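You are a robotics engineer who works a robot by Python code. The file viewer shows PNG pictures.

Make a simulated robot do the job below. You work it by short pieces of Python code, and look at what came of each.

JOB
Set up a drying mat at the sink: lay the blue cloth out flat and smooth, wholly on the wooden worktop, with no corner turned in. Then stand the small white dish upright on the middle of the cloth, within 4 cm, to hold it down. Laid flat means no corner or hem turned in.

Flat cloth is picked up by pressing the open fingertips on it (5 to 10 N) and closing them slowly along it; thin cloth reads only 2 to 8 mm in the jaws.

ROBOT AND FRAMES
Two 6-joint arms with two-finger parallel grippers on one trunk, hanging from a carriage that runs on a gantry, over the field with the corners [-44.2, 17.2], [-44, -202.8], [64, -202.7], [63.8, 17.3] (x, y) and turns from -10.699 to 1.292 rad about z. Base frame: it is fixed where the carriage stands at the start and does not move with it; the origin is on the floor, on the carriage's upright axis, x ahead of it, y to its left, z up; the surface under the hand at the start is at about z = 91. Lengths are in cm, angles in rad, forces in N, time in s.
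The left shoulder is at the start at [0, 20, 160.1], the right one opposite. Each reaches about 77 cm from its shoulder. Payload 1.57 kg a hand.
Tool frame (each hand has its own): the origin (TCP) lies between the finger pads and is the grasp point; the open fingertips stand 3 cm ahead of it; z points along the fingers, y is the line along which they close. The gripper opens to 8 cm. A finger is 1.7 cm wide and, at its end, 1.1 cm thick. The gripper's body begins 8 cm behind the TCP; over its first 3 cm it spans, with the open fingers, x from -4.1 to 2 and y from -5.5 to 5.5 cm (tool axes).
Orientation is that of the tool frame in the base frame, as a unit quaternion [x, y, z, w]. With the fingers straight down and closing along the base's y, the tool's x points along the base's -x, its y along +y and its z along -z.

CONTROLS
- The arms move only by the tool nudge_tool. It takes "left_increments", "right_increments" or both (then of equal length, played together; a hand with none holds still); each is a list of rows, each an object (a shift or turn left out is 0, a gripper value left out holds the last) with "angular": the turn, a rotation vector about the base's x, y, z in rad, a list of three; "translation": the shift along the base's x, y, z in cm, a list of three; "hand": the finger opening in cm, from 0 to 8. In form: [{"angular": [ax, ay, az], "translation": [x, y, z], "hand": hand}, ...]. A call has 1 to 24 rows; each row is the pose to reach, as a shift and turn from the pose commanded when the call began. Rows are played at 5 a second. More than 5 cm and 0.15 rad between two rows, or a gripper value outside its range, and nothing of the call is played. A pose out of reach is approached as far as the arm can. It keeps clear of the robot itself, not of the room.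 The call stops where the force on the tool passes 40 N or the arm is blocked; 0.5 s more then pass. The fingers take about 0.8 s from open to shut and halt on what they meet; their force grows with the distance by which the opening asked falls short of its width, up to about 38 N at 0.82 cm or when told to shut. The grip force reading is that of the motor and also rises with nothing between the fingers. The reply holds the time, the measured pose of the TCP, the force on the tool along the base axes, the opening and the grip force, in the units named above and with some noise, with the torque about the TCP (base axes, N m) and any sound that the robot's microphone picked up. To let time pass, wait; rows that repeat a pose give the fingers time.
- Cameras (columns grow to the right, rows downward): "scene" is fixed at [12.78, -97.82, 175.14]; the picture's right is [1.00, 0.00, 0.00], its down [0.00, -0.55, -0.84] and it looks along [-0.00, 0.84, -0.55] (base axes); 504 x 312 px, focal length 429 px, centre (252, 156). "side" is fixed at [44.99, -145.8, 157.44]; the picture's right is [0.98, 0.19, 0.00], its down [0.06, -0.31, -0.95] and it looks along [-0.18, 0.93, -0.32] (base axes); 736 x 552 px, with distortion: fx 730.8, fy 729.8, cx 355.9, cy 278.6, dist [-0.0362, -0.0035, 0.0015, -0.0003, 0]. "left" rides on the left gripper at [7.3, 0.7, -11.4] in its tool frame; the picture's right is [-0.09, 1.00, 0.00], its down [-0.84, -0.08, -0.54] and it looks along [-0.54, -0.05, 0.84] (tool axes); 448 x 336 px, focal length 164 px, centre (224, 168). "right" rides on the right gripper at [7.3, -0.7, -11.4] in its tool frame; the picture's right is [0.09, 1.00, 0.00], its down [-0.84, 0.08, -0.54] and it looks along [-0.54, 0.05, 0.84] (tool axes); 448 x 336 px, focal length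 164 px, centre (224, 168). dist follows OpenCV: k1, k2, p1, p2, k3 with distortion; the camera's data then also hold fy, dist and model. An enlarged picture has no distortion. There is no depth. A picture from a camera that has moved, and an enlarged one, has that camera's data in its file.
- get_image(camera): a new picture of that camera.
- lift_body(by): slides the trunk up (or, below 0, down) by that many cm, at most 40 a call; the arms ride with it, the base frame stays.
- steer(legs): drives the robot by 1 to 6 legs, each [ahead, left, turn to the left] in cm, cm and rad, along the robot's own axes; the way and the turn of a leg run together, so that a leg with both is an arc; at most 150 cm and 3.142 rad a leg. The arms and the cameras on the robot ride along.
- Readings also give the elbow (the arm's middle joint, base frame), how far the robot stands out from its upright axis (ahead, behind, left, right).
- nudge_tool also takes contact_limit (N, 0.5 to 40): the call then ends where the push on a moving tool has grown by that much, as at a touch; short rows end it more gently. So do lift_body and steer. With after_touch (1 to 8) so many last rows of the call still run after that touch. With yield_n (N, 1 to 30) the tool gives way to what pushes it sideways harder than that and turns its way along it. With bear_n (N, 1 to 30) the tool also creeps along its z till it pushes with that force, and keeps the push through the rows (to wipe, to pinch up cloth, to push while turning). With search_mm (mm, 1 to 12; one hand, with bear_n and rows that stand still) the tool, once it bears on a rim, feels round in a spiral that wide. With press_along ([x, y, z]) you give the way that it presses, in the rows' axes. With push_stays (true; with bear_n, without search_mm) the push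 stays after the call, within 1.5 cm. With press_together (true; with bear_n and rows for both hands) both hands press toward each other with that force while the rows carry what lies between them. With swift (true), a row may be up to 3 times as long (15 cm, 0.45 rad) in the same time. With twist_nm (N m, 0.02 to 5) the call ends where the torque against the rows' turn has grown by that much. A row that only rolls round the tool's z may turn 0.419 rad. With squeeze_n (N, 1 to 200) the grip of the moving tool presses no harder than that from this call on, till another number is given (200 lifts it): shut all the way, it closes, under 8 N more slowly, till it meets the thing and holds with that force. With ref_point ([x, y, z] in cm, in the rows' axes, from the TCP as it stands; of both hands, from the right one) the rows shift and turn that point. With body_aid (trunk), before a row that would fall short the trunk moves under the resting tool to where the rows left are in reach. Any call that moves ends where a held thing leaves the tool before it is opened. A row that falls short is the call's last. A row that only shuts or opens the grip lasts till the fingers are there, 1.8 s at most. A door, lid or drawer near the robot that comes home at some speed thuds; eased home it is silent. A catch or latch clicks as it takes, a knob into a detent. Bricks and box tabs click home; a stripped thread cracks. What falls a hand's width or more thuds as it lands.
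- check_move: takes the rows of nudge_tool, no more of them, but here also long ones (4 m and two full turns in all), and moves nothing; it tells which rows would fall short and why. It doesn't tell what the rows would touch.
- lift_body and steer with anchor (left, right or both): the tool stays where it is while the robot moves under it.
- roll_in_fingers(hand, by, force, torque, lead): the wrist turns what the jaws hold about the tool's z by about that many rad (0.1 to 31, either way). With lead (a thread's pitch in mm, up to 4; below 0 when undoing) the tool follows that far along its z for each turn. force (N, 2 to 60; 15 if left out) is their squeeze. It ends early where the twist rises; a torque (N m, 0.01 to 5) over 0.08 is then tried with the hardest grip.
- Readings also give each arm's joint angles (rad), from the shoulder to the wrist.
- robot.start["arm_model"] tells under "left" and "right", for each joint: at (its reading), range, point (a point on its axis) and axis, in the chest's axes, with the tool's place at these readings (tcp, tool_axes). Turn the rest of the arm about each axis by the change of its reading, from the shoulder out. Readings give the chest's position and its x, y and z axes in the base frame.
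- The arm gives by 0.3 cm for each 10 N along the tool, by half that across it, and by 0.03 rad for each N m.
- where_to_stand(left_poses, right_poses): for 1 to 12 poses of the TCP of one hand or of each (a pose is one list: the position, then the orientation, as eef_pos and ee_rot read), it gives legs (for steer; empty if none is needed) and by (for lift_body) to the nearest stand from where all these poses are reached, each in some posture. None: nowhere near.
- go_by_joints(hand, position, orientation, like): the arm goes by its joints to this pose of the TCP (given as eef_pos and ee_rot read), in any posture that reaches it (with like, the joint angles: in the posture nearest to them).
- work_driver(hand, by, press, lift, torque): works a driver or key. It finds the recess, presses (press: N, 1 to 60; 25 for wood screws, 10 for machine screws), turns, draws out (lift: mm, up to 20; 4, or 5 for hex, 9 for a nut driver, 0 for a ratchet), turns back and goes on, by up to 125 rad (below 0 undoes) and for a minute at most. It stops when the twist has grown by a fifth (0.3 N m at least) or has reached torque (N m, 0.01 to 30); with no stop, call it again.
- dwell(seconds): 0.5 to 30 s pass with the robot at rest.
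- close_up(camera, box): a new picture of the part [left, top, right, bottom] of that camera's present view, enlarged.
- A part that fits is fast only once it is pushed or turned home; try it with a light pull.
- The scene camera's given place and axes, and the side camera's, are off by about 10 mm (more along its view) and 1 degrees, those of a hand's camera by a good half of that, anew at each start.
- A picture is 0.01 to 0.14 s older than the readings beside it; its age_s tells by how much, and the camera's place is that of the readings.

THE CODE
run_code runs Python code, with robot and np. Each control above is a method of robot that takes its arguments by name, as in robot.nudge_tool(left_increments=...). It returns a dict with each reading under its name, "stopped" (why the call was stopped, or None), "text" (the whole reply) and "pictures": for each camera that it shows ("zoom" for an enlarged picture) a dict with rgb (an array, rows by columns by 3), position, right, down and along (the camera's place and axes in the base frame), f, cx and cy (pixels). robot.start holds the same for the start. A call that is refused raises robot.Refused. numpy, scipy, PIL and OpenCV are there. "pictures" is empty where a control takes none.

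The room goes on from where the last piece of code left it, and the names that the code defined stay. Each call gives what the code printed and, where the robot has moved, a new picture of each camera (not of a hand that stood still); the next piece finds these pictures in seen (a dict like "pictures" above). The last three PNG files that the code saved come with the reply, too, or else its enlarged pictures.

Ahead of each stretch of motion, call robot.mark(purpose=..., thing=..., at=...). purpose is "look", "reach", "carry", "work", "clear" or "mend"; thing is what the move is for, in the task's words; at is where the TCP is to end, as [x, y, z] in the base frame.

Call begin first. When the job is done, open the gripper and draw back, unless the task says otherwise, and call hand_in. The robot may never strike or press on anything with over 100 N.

Request:
begin()

```text
The code runs in /workdir/runs/start0.
t: 0.0
left_eef_pos: [32.14, 19.95, 100.0]
left_ee_rot: [0.0, 0.969, 0.0, 0.247]
left_force: [-0.4, 0.1, -0.5]
left_torque: [0.03, 0.0, 0.01]
left_width: 8.02
left_finger_force: 0.0
left_joint angles: [0.0, -0.12, 0.0, 1.403, 0.0, -0.784, 0.0]
left_elbow: [-0.41, 20.23, 129.72]
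right_eef_pos: [33.63, 0.11, 100.07]
right_ee_rot: [0.001, 1.0, 0.0, 0.0]
right_force: [0.1, -0.1, 0.1]
right_torque: [-0.02, 0.03, -0.04]
right_width: 8.01
right_finger_force: 0.0
right_joint angles: [-0.538, 0.686, 0.0, 0.276, 0.0, -0.96, 0.538]
right_elbow: [18.73, -8.85, 138.58]
trunk travel left (down, up): [-60.0, 3.6]
robot x, y, heading: [0.19, 0.17, -0.002]
stands out: [38.6, 9.4, 26.3, 28.6]
chest position: [0.1, 0.07, 160.17]
chest axes: [[1.0, 0.0, 0.0], [0.0, 1.0, 0.0], [0.0, 0.0, 1.0]]
at 0 s; pictures: scene, right, left, side
```

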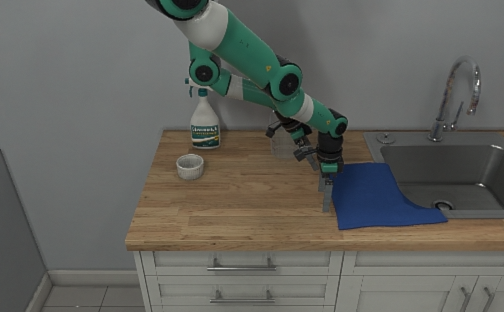

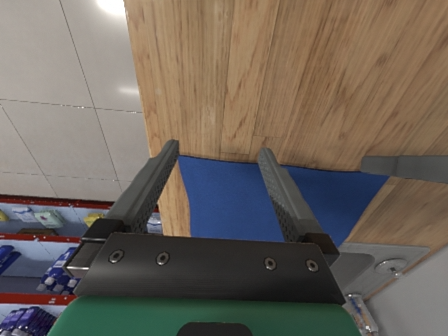

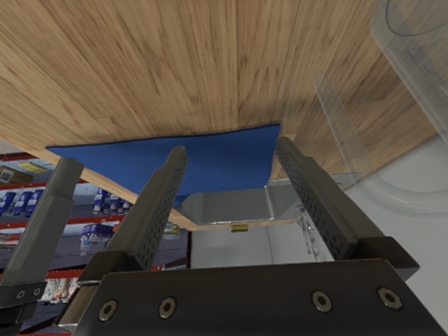

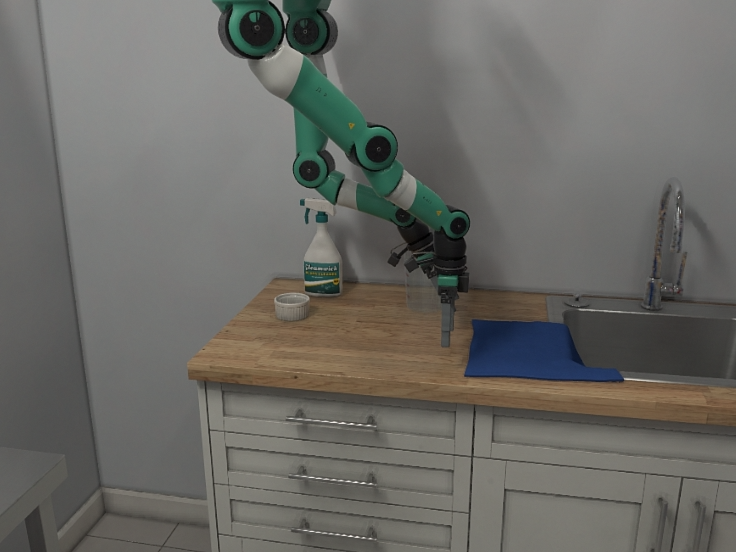

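```python
from PIL import Image
S=robot.start
print(S.keys())
for k,v in S['pictures'].items():
    print(k,{a:(b if a!='rgb' else b.shape) for a,b in v.items()})
print(S['arm_model'])
z1=robot.close_up(camera='side',box=[440,280,660,410])
z2=robot.close_up(camera='scene',box=[310,130,470,240])
z3=robot.close_up(camera='side',box=[250,190,480,350])
for i,z in enumerate([z1,z2,z3]):
    p=z['pictures']['zoom'];print({a:(b if a!='rgb' else b.shape) for a,b in p.items()})
    Image.fromarray(p['rgb']).save(f'z{i}.png')
```

```text
dict_keys(['stopped', 'text', 't', 'left_eef_pos', 'left_ee_rot', 'left_force', 'left_torque', 'left_width', 'left_finger_force', 'left_joint angles', 'left_elbow', 'right_eef_pos', 'right_ee_rot', 'right_force', 'right_torque', 'right_width', 'right_finger_force', 'right_joint angles', 'right_elbow', 'trunk travel left (down, up)', 'robot x, y, heading', 'stands out', 'chest position', 'chest axes', 'pictures', 'arm_model'])
scene {'position': array([ 12.78, -97.82, 175.14]), 'right': array([1.    , 0.0024, 0.    ]), 'down': array([ 0.0013, -0.5453, -0.8382]), 'along': array([-0.002 ,  0.8382, -0.5453]), 'f': 428.6, 'cx': 252.0, 'cy': 156.0, 'age_s': 0.034, 'rgb': (312, 504, 3)}
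right {'position': array([ 26.18,  -0.61, 111.46]), 'right': array([-9.220e-02,  9.957e-01, -7.000e-04]), 'down': array([0.8371, 0.0779, 0.5416]), 'along': array([ 0.5393,  0.0493, -0.8406]), 'f': 163.5, 'cx': 224.0, 'cy': 168.0, 'age_s': 0.044, 'rgb': (336, 448, 3)}
left {'position': array([ 20.3 ,  20.67, 106.52]), 'right': array([0.0799, 0.9958, 0.0443]), 'down': array([ 0.4744, -0.077 ,  0.8769]), 'along': array([ 0.8766, -0.049 , -0.4785]), 'f': 163.5, 'cx': 224.0, 'cy': 168.0, 'age_s': 0.025, 'rgb': (336, 448, 3)}
side {'position': array([  44.99, -145.8 ,  157.44]), 'right': array([0.9809, 0.1946, 0.    ]), 'down': array([ 0.0617, -0.311 , -0.9484]), 'along': array([-0.1846,  0.9303, -0.317 ]), 'f': 730.8, 'cx': 355.9, 'cy': 278.6, 'fy': 729.8, 'dist': array([-0.0362, -0.0035,  0.0015, -0.0003,  0.    ]), 'model': 'radial', 'age_s': 0.039, 'rgb': (552, 736, 3)}
{'left': {'at': [0.0, -0.11956, 0.0, 1.40307, 0.0, -0.7833, -0.00017], 'range': [[-1.8675, 1.8675], [-1.15192, 2.16421], [0.0, 0.0], [0.03491, 2.56563], [-2.86234, 2.86234], [-0.95993, 2.00713], [-3.00197, 3.00197]], 'point': [[0.0, 19.96, 9.52], [0.0, 19.96, 0.0], [-1.08, 19.96, -9.02], [-0.3, 19.96, -30.47], [5.97, 19.96, -35.81], [21.3, 19.96, -40.34], [24.66, 19.96, -46.48]], 'axis': [[0.0, 0.0, 1.0], [0.0001, -1.0, 0.0], [0.0, 0.0, 0.0], [0.0001, -1.0, 0.0], [-0.959, 0.0, 0.2835], [0.0001, -1.0, 0.0], [-0.4795, 0.0, 0.8776]], 'slides': [False, False, False, False, False, False, False], 'tcp': [32.09, 19.96, -60.08], 'tool_axes': [[-0.8776, 0.0, -0.4795], [0.0, 1.0, 0.0], [0.4795, 0.0, -0.8776]]}, 'right': {'at': [-0.53756, 0.68504, 0.0, 0.27506, -0.00017, -0.95993, 0.53774], 'range': [[-1.8675, 1.8675], [-1.15192, 2.16421], [0.0, 0.0], [0.03491, 2.56563], [-2.86234, 2.86234], [-0.95993, 2.00713], [-3.00197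, 3.00197]], 'point': [[0.0, -19.96, 9.52], [0.0, -19.96, 0.0], [4.94, -17.01, -7.03], [18.68, -8.82, -21.34], [22.33, -6.64, -28.39], [33.58, 0.07, -37.56], [33.58, 0.07, -44.56]], 'axis': [[0.0, 0.0, -1.0], [0.5121, -0.8589, 0.0], [0.0, 0.0, 0.0], [0.5121, -0.8589, 0.0], [0.7037, 0.4196, -0.5734], [0.5122, -0.8589, 0.0001], [0.0002, 0.0, -1.0]], 'slides': [False, False, False, False, False, False, False], 'tcp': [33.59, 0.07, -60.06], 'tool_axes': [[-1.0, 0.0, -0.0002], [0.0, 1.0, 0.0], [0.0002, 0.0, -1.0]]}}
{'position': array([  44.99, -145.8 ,  157.44]), 'right': array([0.9809, 0.1946, 0.    ]), 'down': array([ 0.0617, -0.311 , -0.9484]), 'along': array([-0.1846,  0.9303, -0.317 ]), 'f': 2419.2, 'cx': -278.6, 'cy': 54.1, 'age_s': 0.039, 'rgb': (550, 736, 3)}
{'position': array([ 12.78, -97.82, 175.14]), 'right': array([1.    , 0.0024, 0.    ]), 'down': array([ 0.0013, -0.5453, -0.8382]), 'along': array([-0.002 ,  0.8382, -0.5453]), 'f': 1215.7, 'cx': -139.4, 'cy': 73.7, 'age_s': 0.034, 'rgb': (312, 504, 3)}
{'position': array([  44.99, -145.8 ,  157.44]), 'right': array([0.9809, 0.1946, 0.    ]), 'down': array([ 0.0617, -0.311 , -0.9484]), 'along': array([-0.1846,  0.9303, -0.317 ]), 'f': 2334.4, 'cx': 338.7, 'cy': 302.9, 'age_s': 0.039, 'rgb': (550, 736, 3)}
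at 0 s; pictures: z0.png, z1.png, z2.png
```

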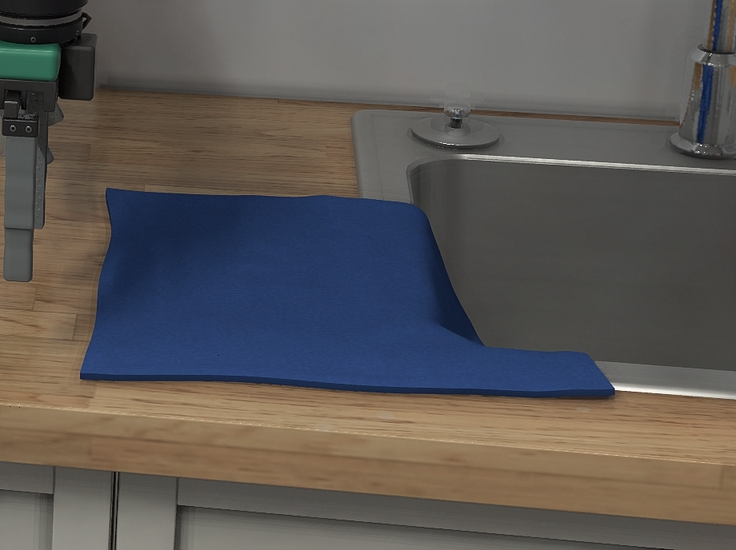

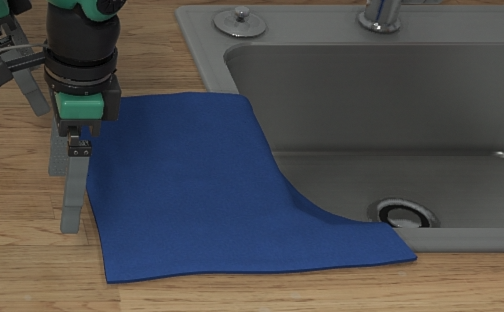

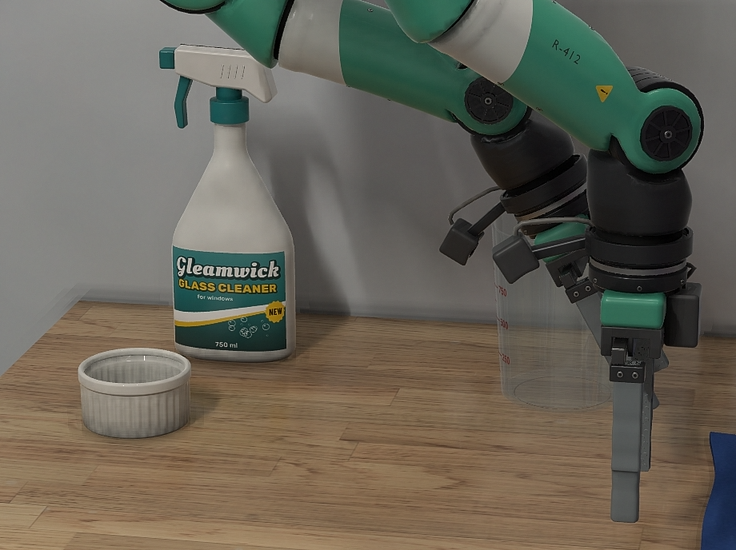

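```python
import cv2
def ray(p,u,v):
    if 'dist' in p and p.get('dist') is not None:
        K=np.array([[p['f'],0,p['cx']],[0,p.get('fy',p['f']),p['cy']],[0,0,1]])
        x,y=cv2.undistortPoints(np.array([[[u,v]]],float),K,np.array(p['dist'],float))[0,0]
    else:
        x=(u-p['cx'])/p['f'];y=(v-p['cy'])/p['f']
    d=np.array(p['along'])+x*np.array(p['right'])+y*np.array(p['down'])
    return np.array(p['position'],float),d/np.linalg.norm(d)
def onz(p,u,v,z=91):
    o,d=ray(p,u,v);return o+d*(z-o[2])/d[2]
def tri(*obs):
    A=np.zeros((3,3));b=np.zeros(3)
    for p,u,v in obs:
        o,d=ray(p,u,v);M=np.eye(3)-np.outer(d,d);A+=M;b+=M@o
    X=np.linalg.solve(A,b)
    return X,[float(np.linalg.norm(np.cross(X-ray(p,u,v)[0],ray(p,u,v)[1]))) for p,u,v in obs]
def proj(p,X):
    d=np.array(X,float)-p['position'];z=d@p['along'];x=d@p['right']/z;y=d@p['down']/z
    if 'dist' in p:
        k1,k2,p1,p2,k3=p['dist'];r2=x*x+y*y;k=1+k1*r2+k2*r2*r2
        x,y=x*k+2*p1*x*y+p2*(r2+2*x*x),y*k+p1*(r2+2*y*y)+2*p2*x*y
    return np.array([p['cx']+p['f']*x,p['cy']+p.get('fy',p['f'])*y])
np.set_printoptions(precision=2,suppress=True)
P=S['pictures'];Z1=z1['pictures']['zoom'];Z2=z2['pictures']['zoom'];Z3=z3['pictures']['zoom']
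print('near-left',onz(Z1,80,378),onz(Z2,107,283),onz(P['right'],178,156),onz(P['left'],46,148),tri((Z1,80,378),(Z2,107,283),(P['right'],178,156),(P['left'],46,148)))
print('far-left',onz(Z1,106,189),onz(P['right'],389,177),onz(P['left'],280,124),tri((Z1,106,189),(P['right'],389,177),(P['left'],280,124)))
print('near-right',onz(Z1,614,394),onz(Z2,417,260))
print('far at sink',onz(Z1,420,206),onz(Z2,245,96))
print('sink far-left',onz(Z1,353,111),onz(Z2,177,7))
print('sink near edge',onz(Z1,700,397),onz(Z2,480,252))
print('counter front', onz(P['scene'],126,243),onz(P['scene'],480,240),onz(P['side'],188,366),onz(P['side'],700,414), onz(P['right'],124,0),onz(P['right'],150,155))
print('counter back', onz(P['scene'],163,131),onz(P['side'],273,279))
print('dish', onz(Z3,135,437),onz(P['scene'],190,179))
print('bottle',onz(Z3,235,361),onz(P['scene'],206,149))
print('jug',onz(Z3,555,409),onz(Z3,503,392))
for c in ['scene','side']:
    print(c,proj(P[c],[33.63,0.11-4.5,97.07]),proj(P[c],[33.63,0.11+4.5,97.07]))
print(proj(Z3,[33.63,0.11-4.5,97.07]),proj(Z2,[33.63,0.11-4.5,97.07]))
for c in ['left','right']:
    Image.fromarray(P[c]['rgb']).resize((1344,1008),Image.LANCZOS).save(c+'.png')
z4=robot.close_up(camera='scene',box=[160,110,330,215])
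Z4=z4['pictures']['zoom'];Image.fromarray(Z4['rgb']).resize((1008,624),Image.LANCZOS).save('z4.png')
```

```text
near-left [40.36 -8.5  91.  ] [37.29 -6.95 91.  ] [37.89 -6.11 91.  ] [38.21 -6.84 91.  ] (array([38.62, -6.57, 90.39]), [1.704177498463191, 1.1832819585297945, 0.4108332661119595, 0.7376071088142724])
far-left [40.46 23.75 91.  ] [38.59 26.08 91.  ] [37.53 27.61 91.  ] (array([40.08, 28.76, 88.88]), [0.2874542904179439, 0.21222349970784818, 0.19920140621118])
near-right [72.43 -4.38 91.  ] [69.71 -3.44 91.  ]
far at sink [63.08 24.82 91.  ] [59.93 26.58 91.  ]
sink far-left [59.27 44.88 91.  ] [56.29 48.57 91.  ]
sink near edge [77.51 -3.78 91.  ] [76.71 -2.2  91.  ]
counter front [-22.   -12.34  91.  ] [ 75.65 -10.95  91.  ] [-17.17 -14.95  91.  ] [ 84.41 -16.12  91.  ] [22.31 -9.98 91.  ] [ 38.1  -10.05  91.  ]
counter back [-22.77  49.56  91.  ] [-16.93  44.22  91.  ]
dish [-2.7  14.35 91.  ] [-8.11 17.44 91.  ]
bottle [ 0.78 32.47 91.  ] [-4.53 36.21 91.  ]
jug [28.22 26.56 91.  ] [23.69 29.54 91.  ]
scene [326.75 207.49] [322.43 188.08]
side [434.18 338.66] [438.05 322.87]
[588.89 495.04] [ 72.61 219.75]
at 0 s; pictures: left.png, right.png, z4.png
```

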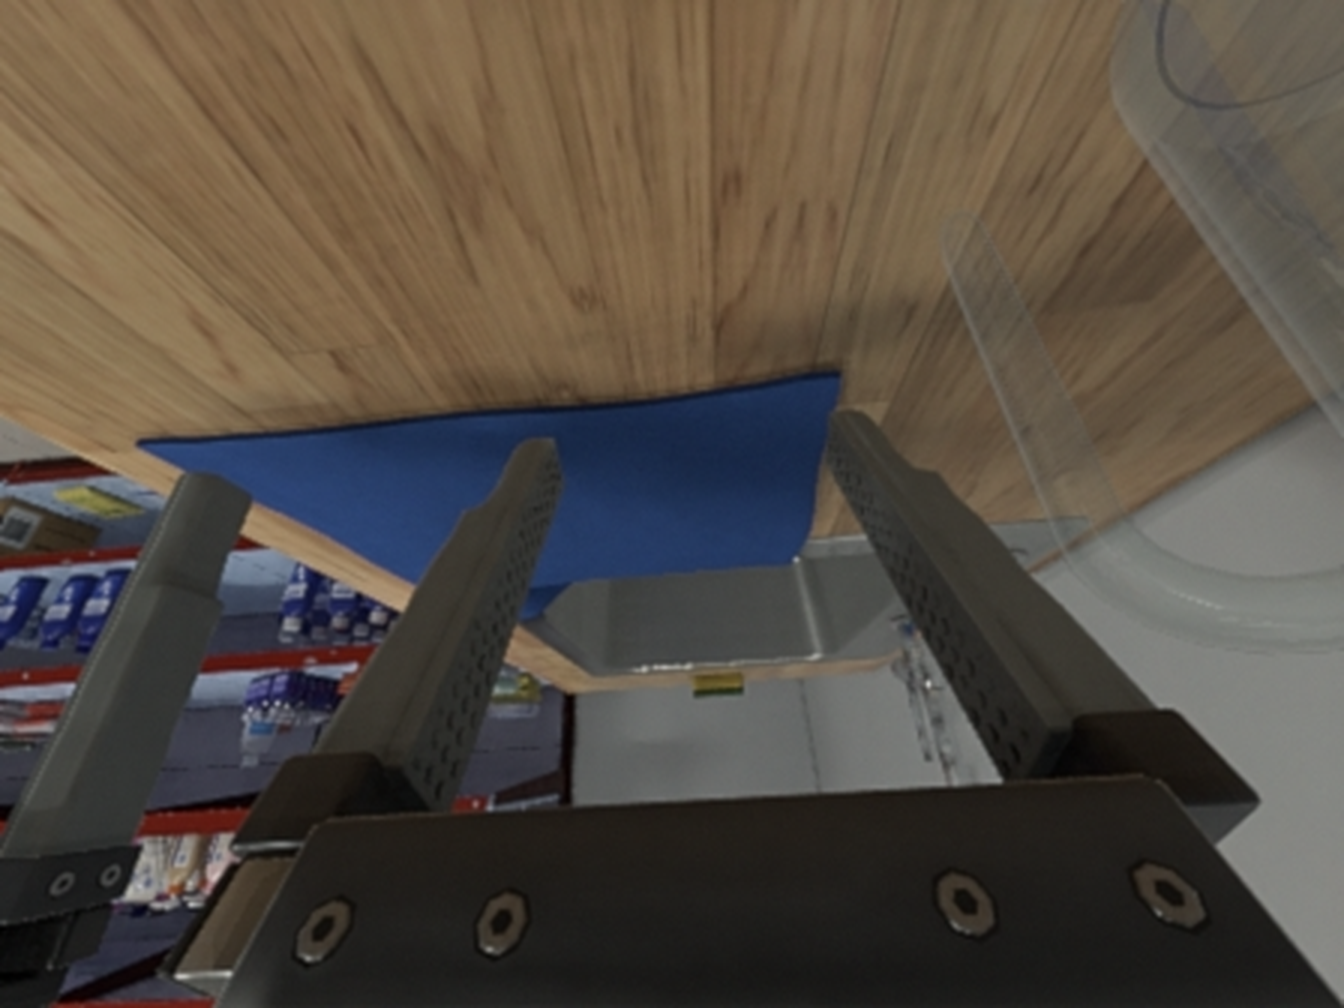

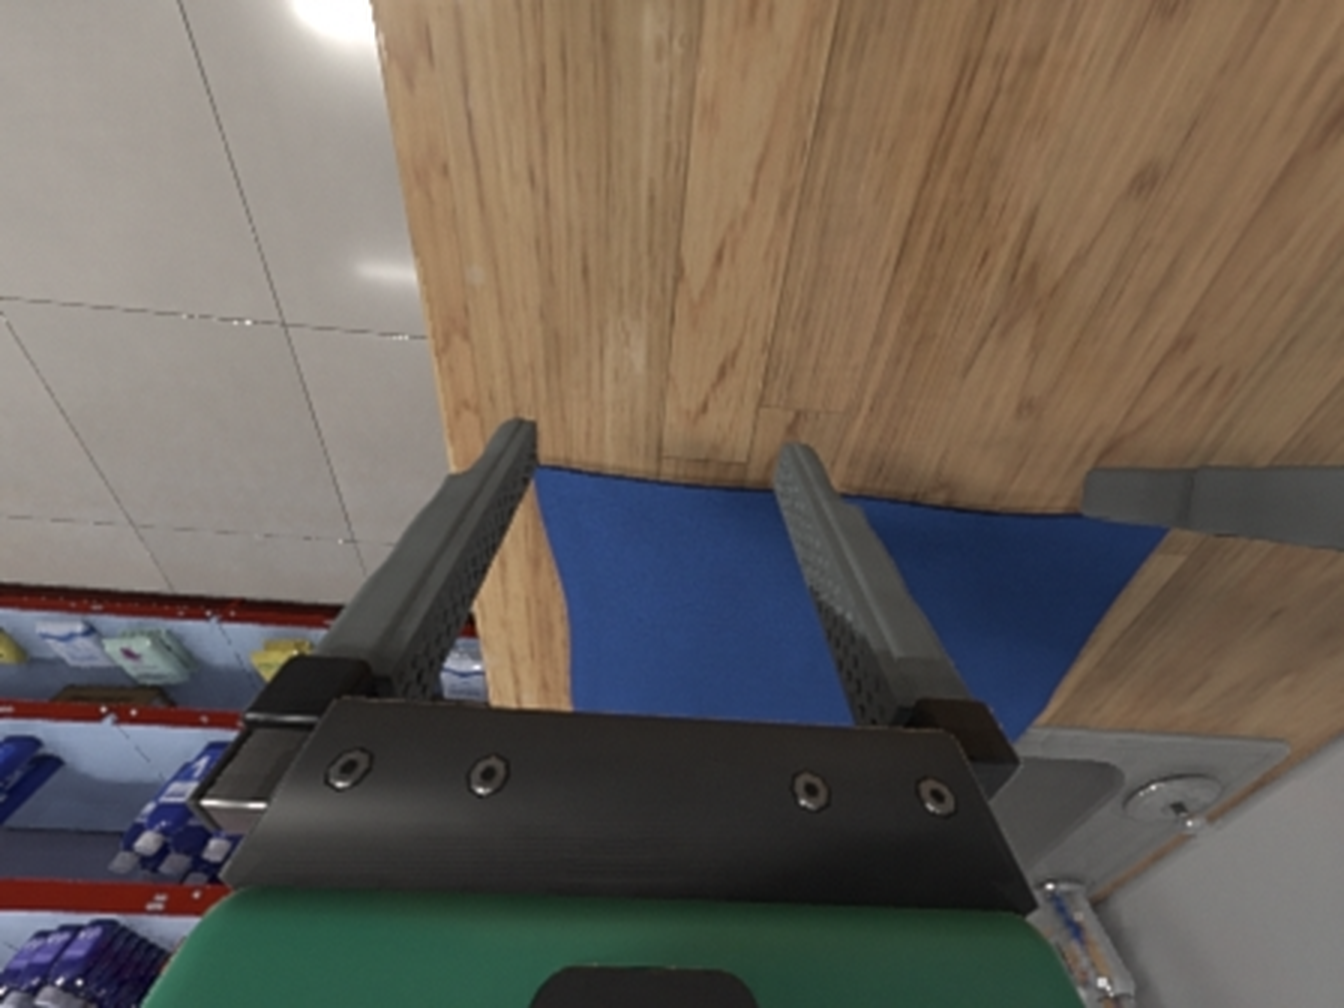

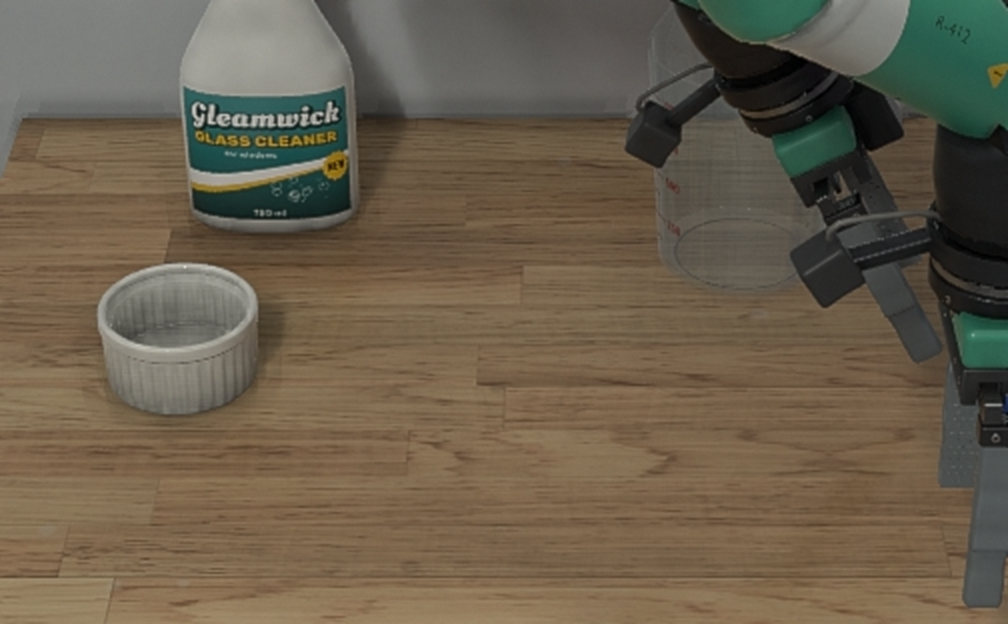

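```python
def zoom(cam,box,name=None,scale=1):
    p=robot.close_up(camera=cam,box=box)['pictures']['zoom']
    if name:
        im=Image.fromarray(p['rgb'])
        if scale!=1: im=im.resize((im.width*scale,im.height*scale),Image.LANCZOS)
        im.save(name+'.png')
    return p
Z5=zoom('side',[385,235,505,355],'z5')
Z6=zoom('scene',[255,110,355,220],'z6',2)
Z7=zoom('side',[240,270,360,360],'z7')
for p in (Z5,Z6,Z7): print(p['rgb'].shape,p['f'],p['cx'],p['cy'])
```

```text
(550, 736, 3) 3342.1 -40.3 200.2
(312, 504, 3) 1215.7 101.7 130.5
(550, 736, 3) 4457.2 709.3 52.8
at 0 s; pictures: z5.png, z6.png, z7.png
```

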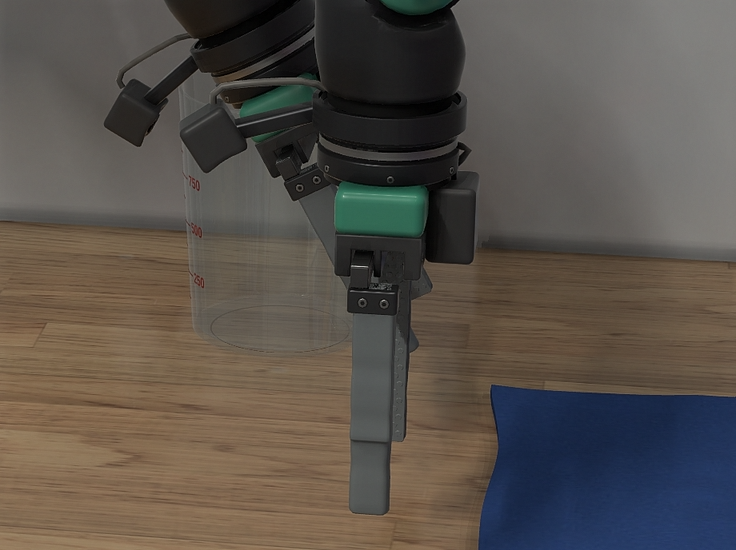

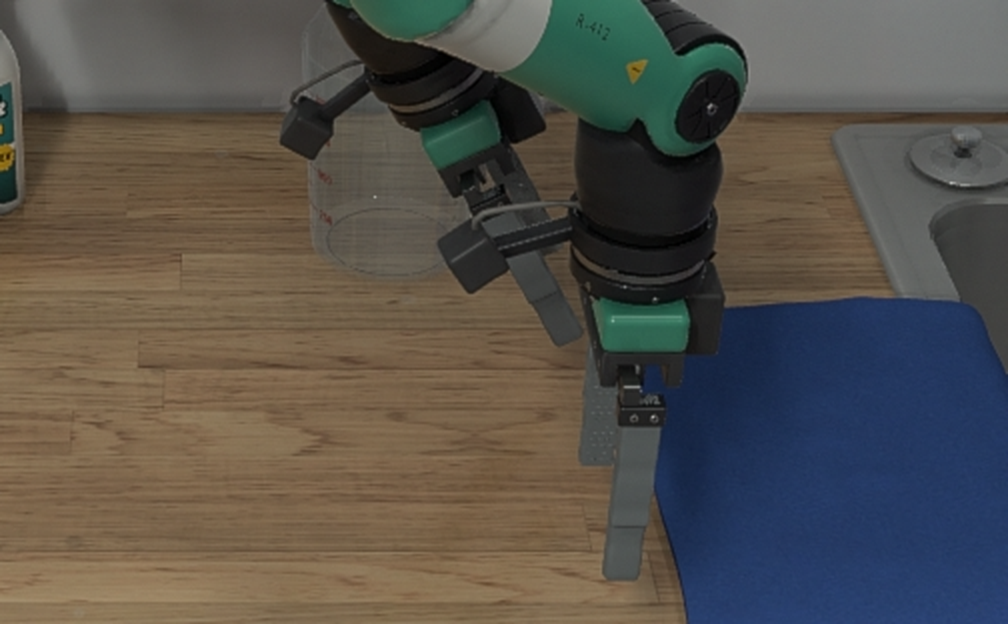

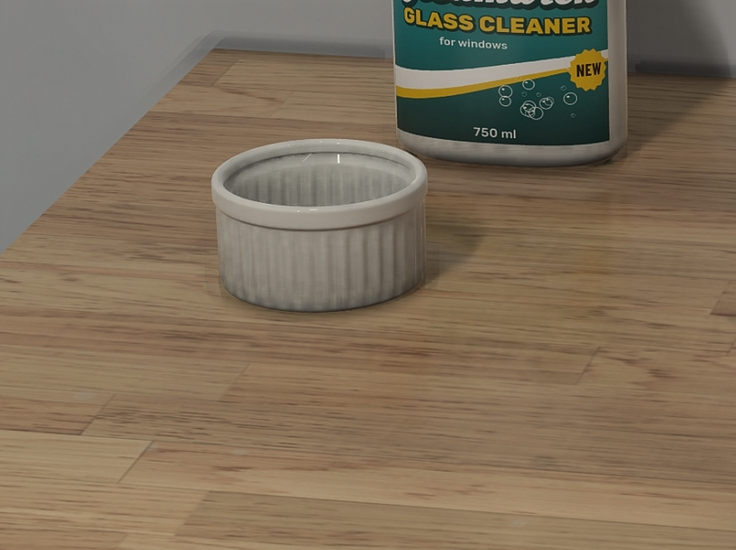

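```python
from scipy.spatial.transform import Rotation as R
from scipy.optimize import least_squares
def tool(rd,h): return np.array(rd[h+'_eef_pos'],float),R.from_quat(rd[h+'_ee_rot']).as_matrix()
CAL={c:np.zeros(6) for c in ['scene','side','left','right']}
def cal(p,c,x=None):
    x=CAL[c] if x is None else x
    B=np.array([p['right'],p['down'],p['along']]).T
    B2=B@R.from_rotvec(x[3:]).as_matrix()
    q=dict(p);q['position']=np.array(p['position'])+B@x[:3];q['right'],q['down'],q['along']=B2.T
    return q
pr,Rr=tool(S,'right');pl,Rl=tool(S,'left')
known=[ # cam, pic, uv, X, sigma(px)
('side',Z5,(369,514),pr+Rr@[0,-4.9,3],3),
('side',Z5,(405,441),pr+Rr@[-.85,4.1,3],4),
('scene',Z6,(621/2,580/2),pr+Rr@[0,-4.9,3],1.5),
('scene',Z6,(597/2,465/2),pr+Rr@[0,4.0,3],1.5),
('scene',Z6,(570/2,340/2),pl+Rl@[0,-4.9,3],1.5),
('right',P['right'],(522/3,420/3),pr+Rr@[.8,-4.45,3],1.5),
('right',P['right'],(795/3,444/3),pr+Rr@[.8,4.45,3],1.5),
('left',P['left'],(538/3,438/3),pl+Rl@[.8,-4.45,3],1.5),
('left',P['left'],(848/3,411/3),pl+Rl@[.8,4.45,3],1.5),
]
pts={ # name: (z offset above top or None, obs)
'nl':(0.0,[('side',Z1,(80,379),2),('scene',Z2,(107,283),1.2),('right',P['right'],(535/3,465/3),1),('left',P['left'],(136/3,441/3),1)]),
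'fl':(0.4,[('side',Z1,(106,189),2),('left',P['left'],(840/3,376/3),1),('right',P['right'],(1168/3,529/3),1.5)]),
'nr':(0.2,[('side',Z1,(614,396),2),('scene',Z2,(417,260),1.2)]),
'sinkfl':(0.2,[('side',Z1,(353,111),4),('scene',Z2,(177,7),2.5),('right',P['right'],(1292/3,742/3),1.5)]),
'plug':(None,[('side',Z1,(457,109),3),('scene',Z2,(242,12),2),('right',P['right'],(1192/3,824/3),1.5)]),
'cbl':(0,[('side',Z7,(214,49),4),('scene',Z4,(22/2,118/2),1.5)]),
'j1':(0,[('side',Z7,(600,348),6),('scene',Z4,(409/2,430/2),1.5)]),
'cfl':(0,[('side',P['side'],(188,364),2),('scene',P['scene'],(125,241),1.5)]),
'dishrim':(None,[('side',Z7,(320,175),2),('scene',Z4,(178/2,308/2),1)]),
'jug':(0.3,[('side',Z5,(281,329),3),('scene',Z6,(388/2,240/2),1.5)]),
}
names=list(pts);cams=list(CAL)
X0=[tri(*[(o[1],*o[2]) for o in pts[n][1]])[0] for n in names]
def res(v):
    C={c:v[6*i:6*i+6] for i,c in enumerate(cams)};zt=v[24];X=v[25:].reshape(-1,3);r=[]
    for c in cams:
        k=1 if c in('scene','side') else .55
        r+=list(C[c][:3]/(k*np.array([.6,.6,1.0])))+list(C[c][3:]/(k*0.012))
    r.append((zt-91)/0.5)
    for c,p,uv,Xk,s in known: r+=list((proj(cal(p,c,C[c]),Xk)-uv)/s)
    for n,x in zip(names,X):
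        dz,ob=pts[n]
        if dz is not None: r.append((x[2]-zt-dz)/0.15)
        for c,p,uv,s in ob: r+=list((proj(cal(p,c,C[c]),x)-uv)/s)
    return np.array(r)
sol=least_squares(res,np.r_[np.zeros(24),91,np.ravel(X0)],loss='soft_l1')
v=sol.x
for i,c in enumerate(cams): CAL[c]=v[6*i:6*i+6];print(c,CAL[c][:3],np.degrees(CAL[c][3:]))
print('top',v[24],'cost',sol.cost)
for n,x in zip(names,v[25:].reshape(-1,3)): print(n,x)
print(res(v)[25:])
zt=v[24]
print('front',onz(cal(P['right'],'right'),124,0,zt),onz(cal(P['right'],'right'),150,155,zt),onz(cal(P['scene'],'scene'),480,240,zt))
print('sink edge',onz(cal(Z2,'scene'),207,91,zt),onz(cal(Z1,'side'),361,197,zt),onz(cal(Z2,'scene'),480,252,zt))
print('jug near',onz(cal(Z5,'side'),281,356,zt),onz(cal(Z6,'scene'),388/2,280/2,zt))
for zz in (93,94,95): print('handle end',onz(cal(P['left'],'left'),320,72,zz))
```

```text
scene [ 0.17 -0.45  1.27] [ 0.1   0.17 -0.2 ]
side [-0.18 -0.14  0.02] [ 0.56 -0.78  0.22]
left [-0.61 -0.05  1.42] [ 0.03 -0.16  0.3 ]
right [ 0.31  0.13 -0.44] [-0.16  0.55 -0.01]
top 91.06772815212373 cost 12.049056195898054
nl [37.85 -5.63 91.09]
fl [37.63 26.41 91.54]
nr [70.21 -2.18 91.26]
sinkfl [56.53 49.53 91.24]
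plug [64.2  44.93 93.39]
cbl [-21.93  51.52  91.07]
j1 [ 5.56 16.75 91.07]
cfl [-21.71 -10.54  91.06]
dishrim [-7.43 21.49 95.95]
jug [25.04 34.86 91.31]
[-0.22 -0.1  -0.3   0.21  0.   -1.14  0.02  0.04  0.07  0.19  0.53  0.15
 -0.27  0.13  0.14  0.11 -0.62 -0.08  0.18  0.25 -0.09 -0.07 -0.03 -0.14
  0.16 -0.02 -0.55  0.49  0.35  1.03  0.07  0.38  0.43 -2.45 -0.04  0.02
 -0.1  -0.02  0.07 -0.17  0.22 -0.17 -0.77  0.47  0.    0.9  -0.05  0.15
 -0.01 -0.17 -0.05  0.07  0.02  0.1   0.01 -0.1   0.02  0.    0.06 -0.03
 -0.04  0.03 -0.02  0.06 -0.16 -0.04  0.1  -0.03  0.01  0.04 -0.02 -0.39
 -0.54 -0.89  0.69  0.3 ]
front [22.19 -9.66 91.07] [38.21 -9.66 91.07] [76.3  -9.44 91.07]
sink edge [56.15 29.19 91.07] [56.35 29.98 91.07] [77.38 -0.66 91.07]
jug near [25.61 30.72 91.07] [24.66 30.67 91.07]
handle end [30.04 27.68 93.  ]
handle end [29.37 27.08 94.  ]
handle end [28.7  26.48 95.  ]
at 0 s; pictures: none, as the robot has not moved
```

```python
def topview(p,x0=-25,x1=80,y0=-15,y1=52,z=91.3,s=10,grid=True):
    xs=np.arange(x0,x1,1/s);ys=np.arange(y1,y0,-1/s)
    X,Y=np.meshgrid(xs,ys);D=np.stack([X,Y,np.full_like(X,z)],-1)-p['position']
    zz=D@p['along'];x=D@p['right']/zz;y=D@p['down']/zz
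    if 'dist' in p:
        k1,k2,p1,p2,k3=p['dist'];r2=x*x+y*y;k=1+k1*r2+k2*r2*r2
        x,y=x*k+2*p1*x*y+p2*(r2+2*x*x),y*k+p1*(r2+2*y*y)+2*p2*x*y
    u=p['cx']+p['f']*x;v=p['cy']+p.get('fy',p['f'])*y
    u[zz<=0]=-5
    im=cv2.remap(p['rgb'],u.astype('f')-.5,v.astype('f')-.5,cv2.INTER_CUBIC)
    if grid:
        ov=im.copy()
        for gx in range(int(np.ceil(x0/10))*10,x1,10):
            cv2.line(ov,(int((gx-x0)*s),0),(int((gx-x0)*s),im.shape[0]),(255,255,0),1);cv2.putText(im,str(gx),(int((gx-x0)*s)+2,12),0,.45,(255,255,255),1);cv2.putText(ov,str(gx),(int((gx-x0)*s)+2,12),0,.45,(255,255,255),1)
        for gy in range(int(np.ceil(y0/10))*10,y1,10):
            cv2.line(ov,(0,int((y1-gy)*s)),(im.shape[1],int((y1-gy)*s)),(255,255,0),1);cv2.putText(im,str(gy),(2,int((y1-gy)*s)-2),0,.45,(255,255,255),1);cv2.putText(ov,str(gy),(2,int((y1-gy)*s)-2),0,.45,(255,255,255),1)
        im=cv2.addWeighted(im,.65,ov,.35,0)
    return im
Image.fromarray(topview(cal(P['scene'],'scene'))).save('t1.png')
Image.fromarray(topview(cal(Z1,'side'),30,80,-15,40,s=14)).save('t2.png')
AM=S['arm_model']
def fk(h,q,full=False):
    m=AM[h];T=np.eye(4);pts_=[]
    for i in range(7):
        a=np.array(m['axis'][i],float);pt=np.array(m['point'][i],float)
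        pts_.append((T@np.r_[pt,1])[:3])
        if np.linalg.norm(a)<.5: continue
        Rm=R.from_rotvec(a/np.linalg.norm(a)*(q[i]-m['at'][i])).as_matrix()
        Ti=np.eye(4);Ti[:3,:3]=Rm;Ti[:3,3]=pt-Rm@pt;T=T@Ti
    p=(T@np.r_[m['tcp'],1])[:3];Rt=T[:3,:3]@np.array(m['tool_axes']).T
    return (p,Rt,np.array(pts_)) if full else (p,Rt)
IDX=[0,1,3,4,5,6]
def ik(h,p,Rt,chest,q0,head=0.0):
    Rc=R.from_euler('z',head).as_matrix()
    pc=Rc.T@(np.array(p)-chest);Rtc=Rc.T@Rt
    rg=np.array(AM[h]['range'])[IDX]
    def f(x):
        q=np.zeros(7);q[IDX]=x;a,b=fk(h,q)
        return np.r_[a-pc,20*R.from_matrix(b@Rtc.T).as_rotvec()]
    s=least_squares(f,np.clip(np.array(q0)[IDX],rg[:,0]+1e-4,rg[:,1]-1e-4),bounds=(rg[:,0],rg[:,1]))
    q=np.zeros(7);q[IDX]=s.x
    return q,np.linalg.norm(s.fun)
RD=np.diag([-1.,1,-1])
def ori(tilt=0,yaw=0): return R.from_euler('z',yaw).as_matrix()@R.from_euler('y',-tilt).as_matrix()@RD
print(fk('left',S['left_joint angles'])[0]+S['chest position'],fk('right',S['right_joint angles'])[0]+S['chest position'])
for h,y in (('left',19.5),('right',1.5)):
  for cz in (160.17,163.5,155):
    for tilt in (0,.15,.3,.45):
        out=[]
        for x in (41,35,30,25,20):
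            q,e=ik(h,[x,y,94.2],ori(tilt),np.array([0.1,0.07,cz]),S[h+'_joint angles'])
            out.append(f'{e:4.1f}(el{q[3]:.2f},w{q[5]:.2f})')
        print(h,cz,tilt,*out)
```

```text
[ 32.15  20.03 100.07] [ 33.76   0.2  100.16]
left 160.17 0  4.5(el0.25,w-0.74)  1.3(el0.25,w-0.77)  0.5(el0.64,w-0.96)  2.0(el0.92,w-0.96)  2.3(el1.18,w-0.96)
left 160.17 0.15  3.0(el0.25,w-0.61)  0.0(el0.47,w-0.74)  0.0(el0.93,w-0.92)  0.1(el1.16,w-0.96)  0.0(el1.32,w-0.96)
left 160.17 0.3  1.8(el0.25,w-0.46)  0.0(el0.73,w-0.68)  0.0(el1.03,w-0.77)  0.0(el1.22,w-0.78)  0.0(el1.35,w-0.75)
left 160.17 0.45  1.1(el0.25,w-0.28)  0.0(el0.81,w-0.51)  0.0(el1.06,w-0.56)  0.0(el1.21,w-0.56)  0.0(el1.32,w-0.52)
left 163.5 0  6.7(el0.25,w-0.65)  3.5(el0.25,w-0.67)  1.1(el0.25,w-0.67)  0.0(el0.68,w-0.87)  0.0(el0.96,w-0.95)
left 163.5 0.15  5.4(el0.25,w-0.53)  2.2(el0.25,w-0.52)  0.0(el0.42,w-0.60)  0.0(el0.86,w-0.76)  0.0(el1.06,w-0.79)
left 163.5 0.3  4.4(el0.25,w-0.38)  1.3(el0.25,w-0.35)  0.0(el0.65,w-0.52)  0.0(el0.93,w-0.59)  0.0(el1.09,w-0.59)
left 163.5 0.45  3.8(el0.25,w-0.23)  0.9(el0.25,w-0.16)  0.0(el0.68,w-0.32)  0.0(el0.91,w-0.36)  0.0(el1.04,w-0.34)
left 155 0  1.4(el0.25,w-0.90)  1.9(el0.25,w-0.96)  4.2(el0.03,w-0.86)  5.7(el1.33,w-0.96)  5.4(el1.51,w-0.96)
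left 155 0.15  0.0(el0.50,w-0.90)  2.5(el0.93,w-0.96)  3.3(el1.25,w-0.96)  3.3(el1.45,w-0.96)  2.8(el1.59,w-0.96)
left 155 0.3  0.0(el0.81,w-0.87)  0.5(el1.18,w-0.96)  0.9(el1.38,w-0.96)  0.7(el1.54,w-0.96)  0.2(el1.66,w-0.96)
left 155 0.45  0.0(el0.94,w-0.73)  0.0(el1.25,w-0.81)  0.0(el1.43,w-0.82)  0.0(el1.56,w-0.80)  0.0(el1.65,w-0.74)
right 160.17 0  7.5(el0.25,w-0.71)  4.5(el0.25,w-0.74)  2.2(el0.25,w-0.76)  0.2(el0.25,w-0.78)  0.8(el0.66,w-0.96)
right 160.17 0.15  6.2(el0.25,w-0.61)  3.3(el0.25,w-0.63)  1.1(el0.25,w-0.66)  0.0(el0.64,w-0.86)  0.2(el0.89,w-0.96)
right 160.17 0.3  5.3(el0.25,w-0.50)  2.4(el0.25,w-0.53)  0.3(el0.25,w-0.56)  0.0(el0.74,w-0.81)  0.0(el0.94,w-0.91)
right 160.17 0.45  4.7(el0.25,w-0.41)  2.0(el0.25,w-0.45)  0.1(el0.25,w-0.50)  0.0(el0.73,w-0.74)  0.0(el0.90,w-0.86)
right 163.5 0  9.6(el0.25,w-0.63)  6.7(el0.25,w-0.65)  4.5(el0.25,w-0.66)  2.5(el0.25,w-0.67)  0.8(el0.25,w-0.67)
right 163.5 0.15  8.5(el0.25,w-0.53)  5.6(el0.25,w-0.55)  3.5(el0.25,w-0.56)  1.6(el0.25,w-0.57)  0.0(el0.25,w-0.58)
right 163.5 0.3  7.7(el0.25,w-0.44)  4.9(el0.25,w-0.45)  2.8(el0.25,w-0.47)  1.1(el0.25,w-0.49)  0.0(el0.42,w-0.61)
right 163.5 0.45  7.3(el0.25,w-0.36)  4.6(el0.25,w-0.38)  2.7(el0.25,w-0.42)  1.3(el0.25,w-0.47)  0.2(el0.25,w-0.55)
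right 155 0  4.5(el0.25,w-0.85)  1.4(el0.25,w-0.90)  0.9(el0.29,w-0.96)  2.7(el0.03,w-0.84)  4.6(el0.03,w-0.87)
right 155 0.15  3.0(el0.25,w-0.75)  0.0(el0.30,w-0.83)  1.8(el0.62,w-0.96)  3.4(el0.99,w-0.96)  4.1(el1.21,w-0.96)
right 155 0.3  1.8(el0.25,w-0.64)  0.0(el0.69,w-0.90)  1.0(el0.95,w-0.96)  2.1(el1.14,w-0.96)  2.9(el1.28,w-0.96)
right 155 0.45  1.1(el0.25,w-0.53)  0.0(el0.79,w-0.82)  0.0(el1.05,w-0.94)  0.9(el1.18,w-0.96)  2.0(el1.28,w-0.96)
at 0 s; pictures: t1.png, t2.png
```

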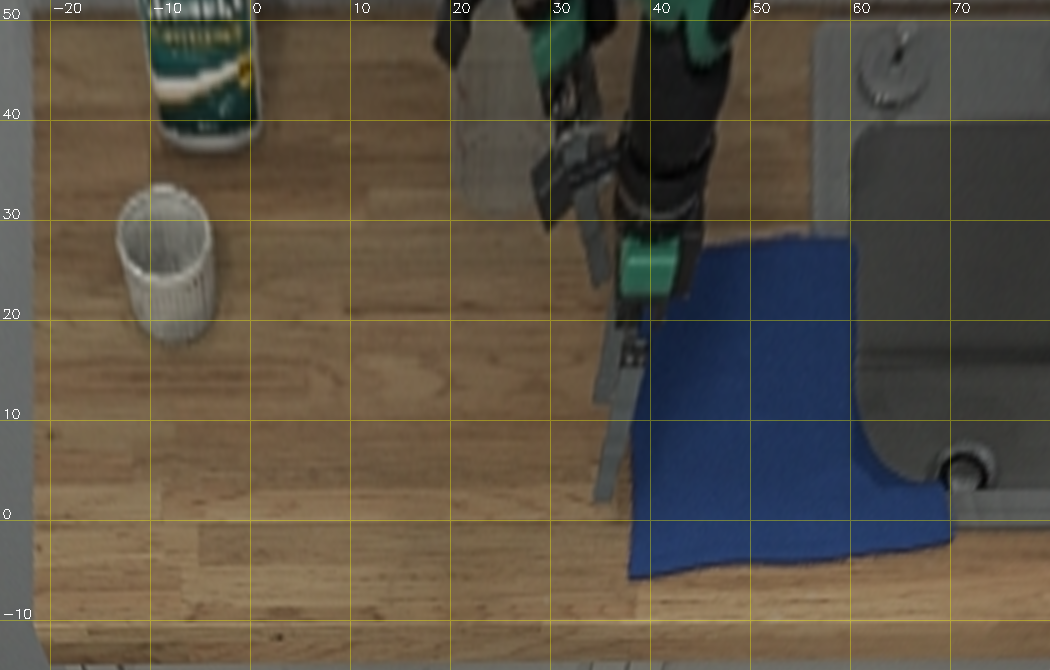

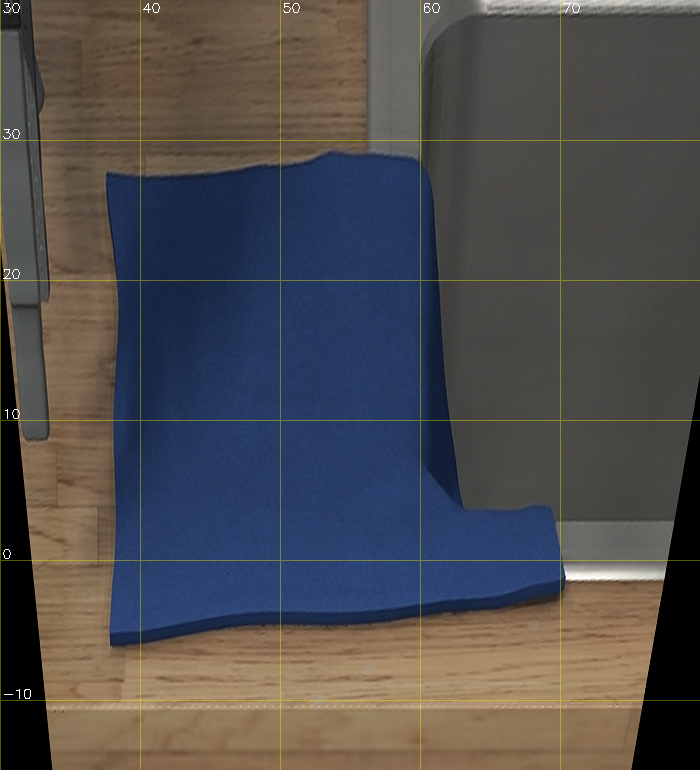

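```python
def margin(h,q):
    rg=np.array(AM[h]['range']);m=np.minimum(q-rg[:,0],rg[:,1]-q)[IDX].min()
    return min(m,q[3]-0.35)
def tcp_for_tip(x,y,tilt,z=91.45,yaw=0):
    Rt=ori(tilt,yaw);return np.array([x,y,z])-Rt@np.array([0.85 if tilt>0.01 else 0,0,3])
resu=[]
for cx in (6,9,12,15,18):
  for cz in (160.17,158,156):
    row=[]
    for h,y0,y1 in (('left',18.7,17.5),('right',1.7,0.5)):
      best=[]
      for tilt in (.1,.2,.3,.4,.5):
        q=S[h+'_joint angles'];ms=[];q1=[]
        for s in np.linspace(0,1,5):
            q,e=ik(h,tcp_for_tip(40.3-21.5*s,y0+(y1-y0)*s,tilt),ori(tilt),np.array([cx,0.07,cz]),q)
            ms.append(margin(h,q)-e);q1.append(q[0])
        best.append(f'{min(ms):5.2f}/{q1[-1]:4.1f}')
      row.append(' '.join(best))
    print(cx,cz,' | '.join(row))
```

```text
6 160.17 -1.07/-0.2  0.03/-0.3  0.16/-0.4  0.30/-0.6  0.24/-1.1 | -4.50/-1.1 -4.75/-1.2 -4.60/-1.3 -4.08/-1.5 -3.28/-1.6
6 158 -2.50/-0.2 -0.92/-0.3  0.05/-0.4  0.19/-0.6  0.17/-1.1 | -6.02/-1.1 -6.30/-1.2 -6.16/-1.4 -2.30/-1.3 -2.49/-1.4
6 156 -3.68/-0.2 -2.12/-0.3 -0.53/-0.4  0.10/-0.6  0.11/-1.1 | -7.33/-1.1 -3.89/-1.1 -3.51/-1.2 -3.39/-1.3 -3.53/-1.4
9 160.17 -1.08/-0.3  0.03/-0.4  0.16/-0.7  0.11/-1.3 -1.07/-1.7 | -5.02/-1.2 -5.10/-1.4 -4.78/-1.5 -4.12/-1.6 -3.22/-1.7
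9 158 -2.45/-0.3 -0.96/-0.4  0.05/-0.7  0.04/-1.3 -1.32/-1.5 | -6.54/-1.2 -3.05/-1.3 -2.93/-1.4 -3.08/-1.5 -3.47/-1.6
9 156 -3.73/-0.3 -2.13/-0.4 -0.47/-0.7 -0.12/-1.3 -1.51/-1.4 | -4.60/-1.2 -4.19/-1.3 -4.03/-1.3 -4.15/-1.4 -4.51/-1.5
12 160.17 -1.08/-0.5  0.03/-0.8  0.02/-1.5 -1.46/-1.7 -3.08/-1.7 | -5.37/-1.4 -5.27/-1.5 -2.18/-1.5 -2.53/-1.6 -2.97/-1.7
12 158 -2.49/-0.4 -0.89/-0.8 -0.28/-1.4 -1.76/-1.5 -3.35/-1.6 | -3.57/-1.3 -3.42/-1.4 -3.54/-1.5 -3.90/-1.6 -4.46/-1.7
12 156 -3.65/-0.4 -2.14/-0.7 -0.61/-1.2 -1.97/-1.4 -3.51/-1.5 | -4.72/-1.3 -4.54/-1.4 -4.62/-1.5 -4.97/-1.6 -5.53/-1.6
15 160.17 -1.05/-0.9 -0.15/-1.7 -1.73/-1.8 -3.37/-1.9  0.40/ 0.3 | -2.37/-1.5 -2.47/-1.6 -2.79/-1.7 -3.27/-1.8 -3.18/-1.9
15 158 -2.47/-0.8 -0.95/-1.4 -2.12/-1.6 -3.72/-1.6  0.33/ 0.3 | -3.75/-1.4 -3.83/-1.5 -4.17/-1.6 -4.72/-1.7 -4.60/-1.9
15 156 -3.73/-0.7 -2.11/-1.2 -2.37/-1.4 -3.91/-1.4  0.28/ 0.3 | -4.88/-1.4 -4.94/-1.5 -5.27/-1.6 -5.81/-1.7 -6.54/-1.8
18 160.17 -1.09/-1.8 -1.87/-1.9 -3.56/-1.9  0.32/ 0.3 -6.93/-1.9 | -2.58/-1.6 -2.88/-1.7 -3.36/-1.8 -3.91/-1.9 -4.33/-1.9
18 158 -2.47/-1.5 -2.38/-1.7 -3.99/-1.8  0.22/ 0.3 -7.30/-1.8 | -3.96/-1.6 -4.27/-1.7 -4.81/-1.8 -5.50/-1.9 -6.33/-1.9
18 156 -3.61/-1.2 -2.74/-1.4 -4.27/-1.5  0.14/ 0.3 -7.52/-1.5 | -5.09/-1.6 -5.39/-1.7 -5.93/-1.7 -6.65/-1.8 -7.51/-1.9
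at 0 s; pictures: none, as the robot has not moved
```

```python
for cy in (6,9.6,13):
 for cx in (2,5,8,11):
  for cz in (160.17,):
    row=[]
    for h,y0,y1 in (('left',18.7,17.5),('right',1.7,0.5)):
      best=[]
      for tilt in (.1,.2,.3,.4,.5):
        q=S[h+'_joint angles'];ms=[];q1=[]
        for s in np.linspace(0,1,5):
            q,e=ik(h,tcp_for_tip(40.3-21.5*s,y0+(y1-y0)*s,tilt),ori(tilt),np.array([cx,cy,cz]),q)
            ms.append(margin(h,q)-e);q1.append(q[0])
        best.append(f'{min(ms):5.2f}/{q1[-1]:4.1f}')
      row.append(' '.join(best))
    print(cy,cx,cz,' | '.join(row))
```

```text
6 2 160.17 -7.00/-0.5 -7.71/-0.7 -7.79/-0.9  0.07/-0.8  0.18/-1.0 | -5.53/-0.8 -6.08/-0.9 -6.16/-1.1 -5.75/-1.2 -4.97/-1.4
6 5 160.17 -7.90/-0.7  0.01/-0.7  0.08/-0.9  0.11/-1.1  0.06/-1.3 | -6.33/-0.9 -6.71/-1.1 -6.57/-1.3 -5.97/-1.4 -0.45/-1.4
6 8 160.17 -1.18/-0.7  0.01/-0.9  0.04/-1.1 -0.00/-1.4 -0.94/-1.5 | -6.97/-1.1 -1.04/-1.1 -0.84/-1.3 -1.05/-1.4 -1.62/-1.5
6 11 160.17 -1.19/-0.9 -0.25/-1.2 -0.49/-1.4 -1.35/-1.6 -2.54/-1.7 | -1.70/-1.2 -1.41/-1.3 -1.53/-1.4 -2.04/-1.6 -2.84/-1.7
9.6 2 160.17 -6.19/-0.7 -6.79/-0.8 -6.88/-1.0 -6.42/-1.2 -5.58/-1.4 | -6.49/-0.6 -7.12/-0.8 -7.21/-1.0 -6.72/-1.2 -5.84/-1.4
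9.6 5 160.17 -7.02/-0.8 -7.44/-1.0  0.01/-1.0  0.02/-1.2 -0.09/-1.4 | -7.35/-0.8 -7.79/-1.0  0.03/-1.0  0.05/-1.2  0.01/-1.4
9.6 8 160.17 -1.37/-0.9 -0.66/-1.1 -0.42/-1.2 -0.69/-1.4 -1.38/-1.5 | -8.04/-0.9 -0.44/-1.0 -0.17/-1.2 -0.48/-1.4 -1.24/-1.5
9.6 11 160.17 -1.37/-1.1 -1.01/-1.3 -1.17/-1.4 -1.80/-1.6 -2.73/-1.7 | -1.34/-1.0 -0.78/-1.2 -0.97/-1.4 -1.66/-1.6 -2.67/-1.7
13 2 160.17 -5.23/-0.8 -5.76/-0.9 -5.84/-1.1 -5.45/-1.2 -4.70/-1.4 | -7.19/-0.5 -7.93/-0.6 -8.01/-0.9 -7.43/-1.1  0.12/-1.0
13 5 160.17 -6.01/-0.9 -6.38/-1.1 -6.25/-1.3 -0.30/-1.3 -0.56/-1.4 | -8.11/-0.6 -0.04/-0.7  0.11/-0.8  0.14/-1.0  0.09/-1.3
13 8 160.17 -6.64/-1.1 -1.17/-1.1 -0.98/-1.3 -1.17/-1.4 -1.69/-1.5 | -1.18/-0.7  0.01/-0.8  0.06/-1.1  0.02/-1.4 -0.82/-1.5
13 11 160.17 -1.81/-1.2 -1.54/-1.3 -1.66/-1.4 -2.13/-1.6 -2.86/-1.7 | -1.20/-0.9  0.00/-1.1 -0.28/-1.4 -1.23/-1.6 -2.49/-1.7
at 0 s; pictures: none, as the robot has not moved
```

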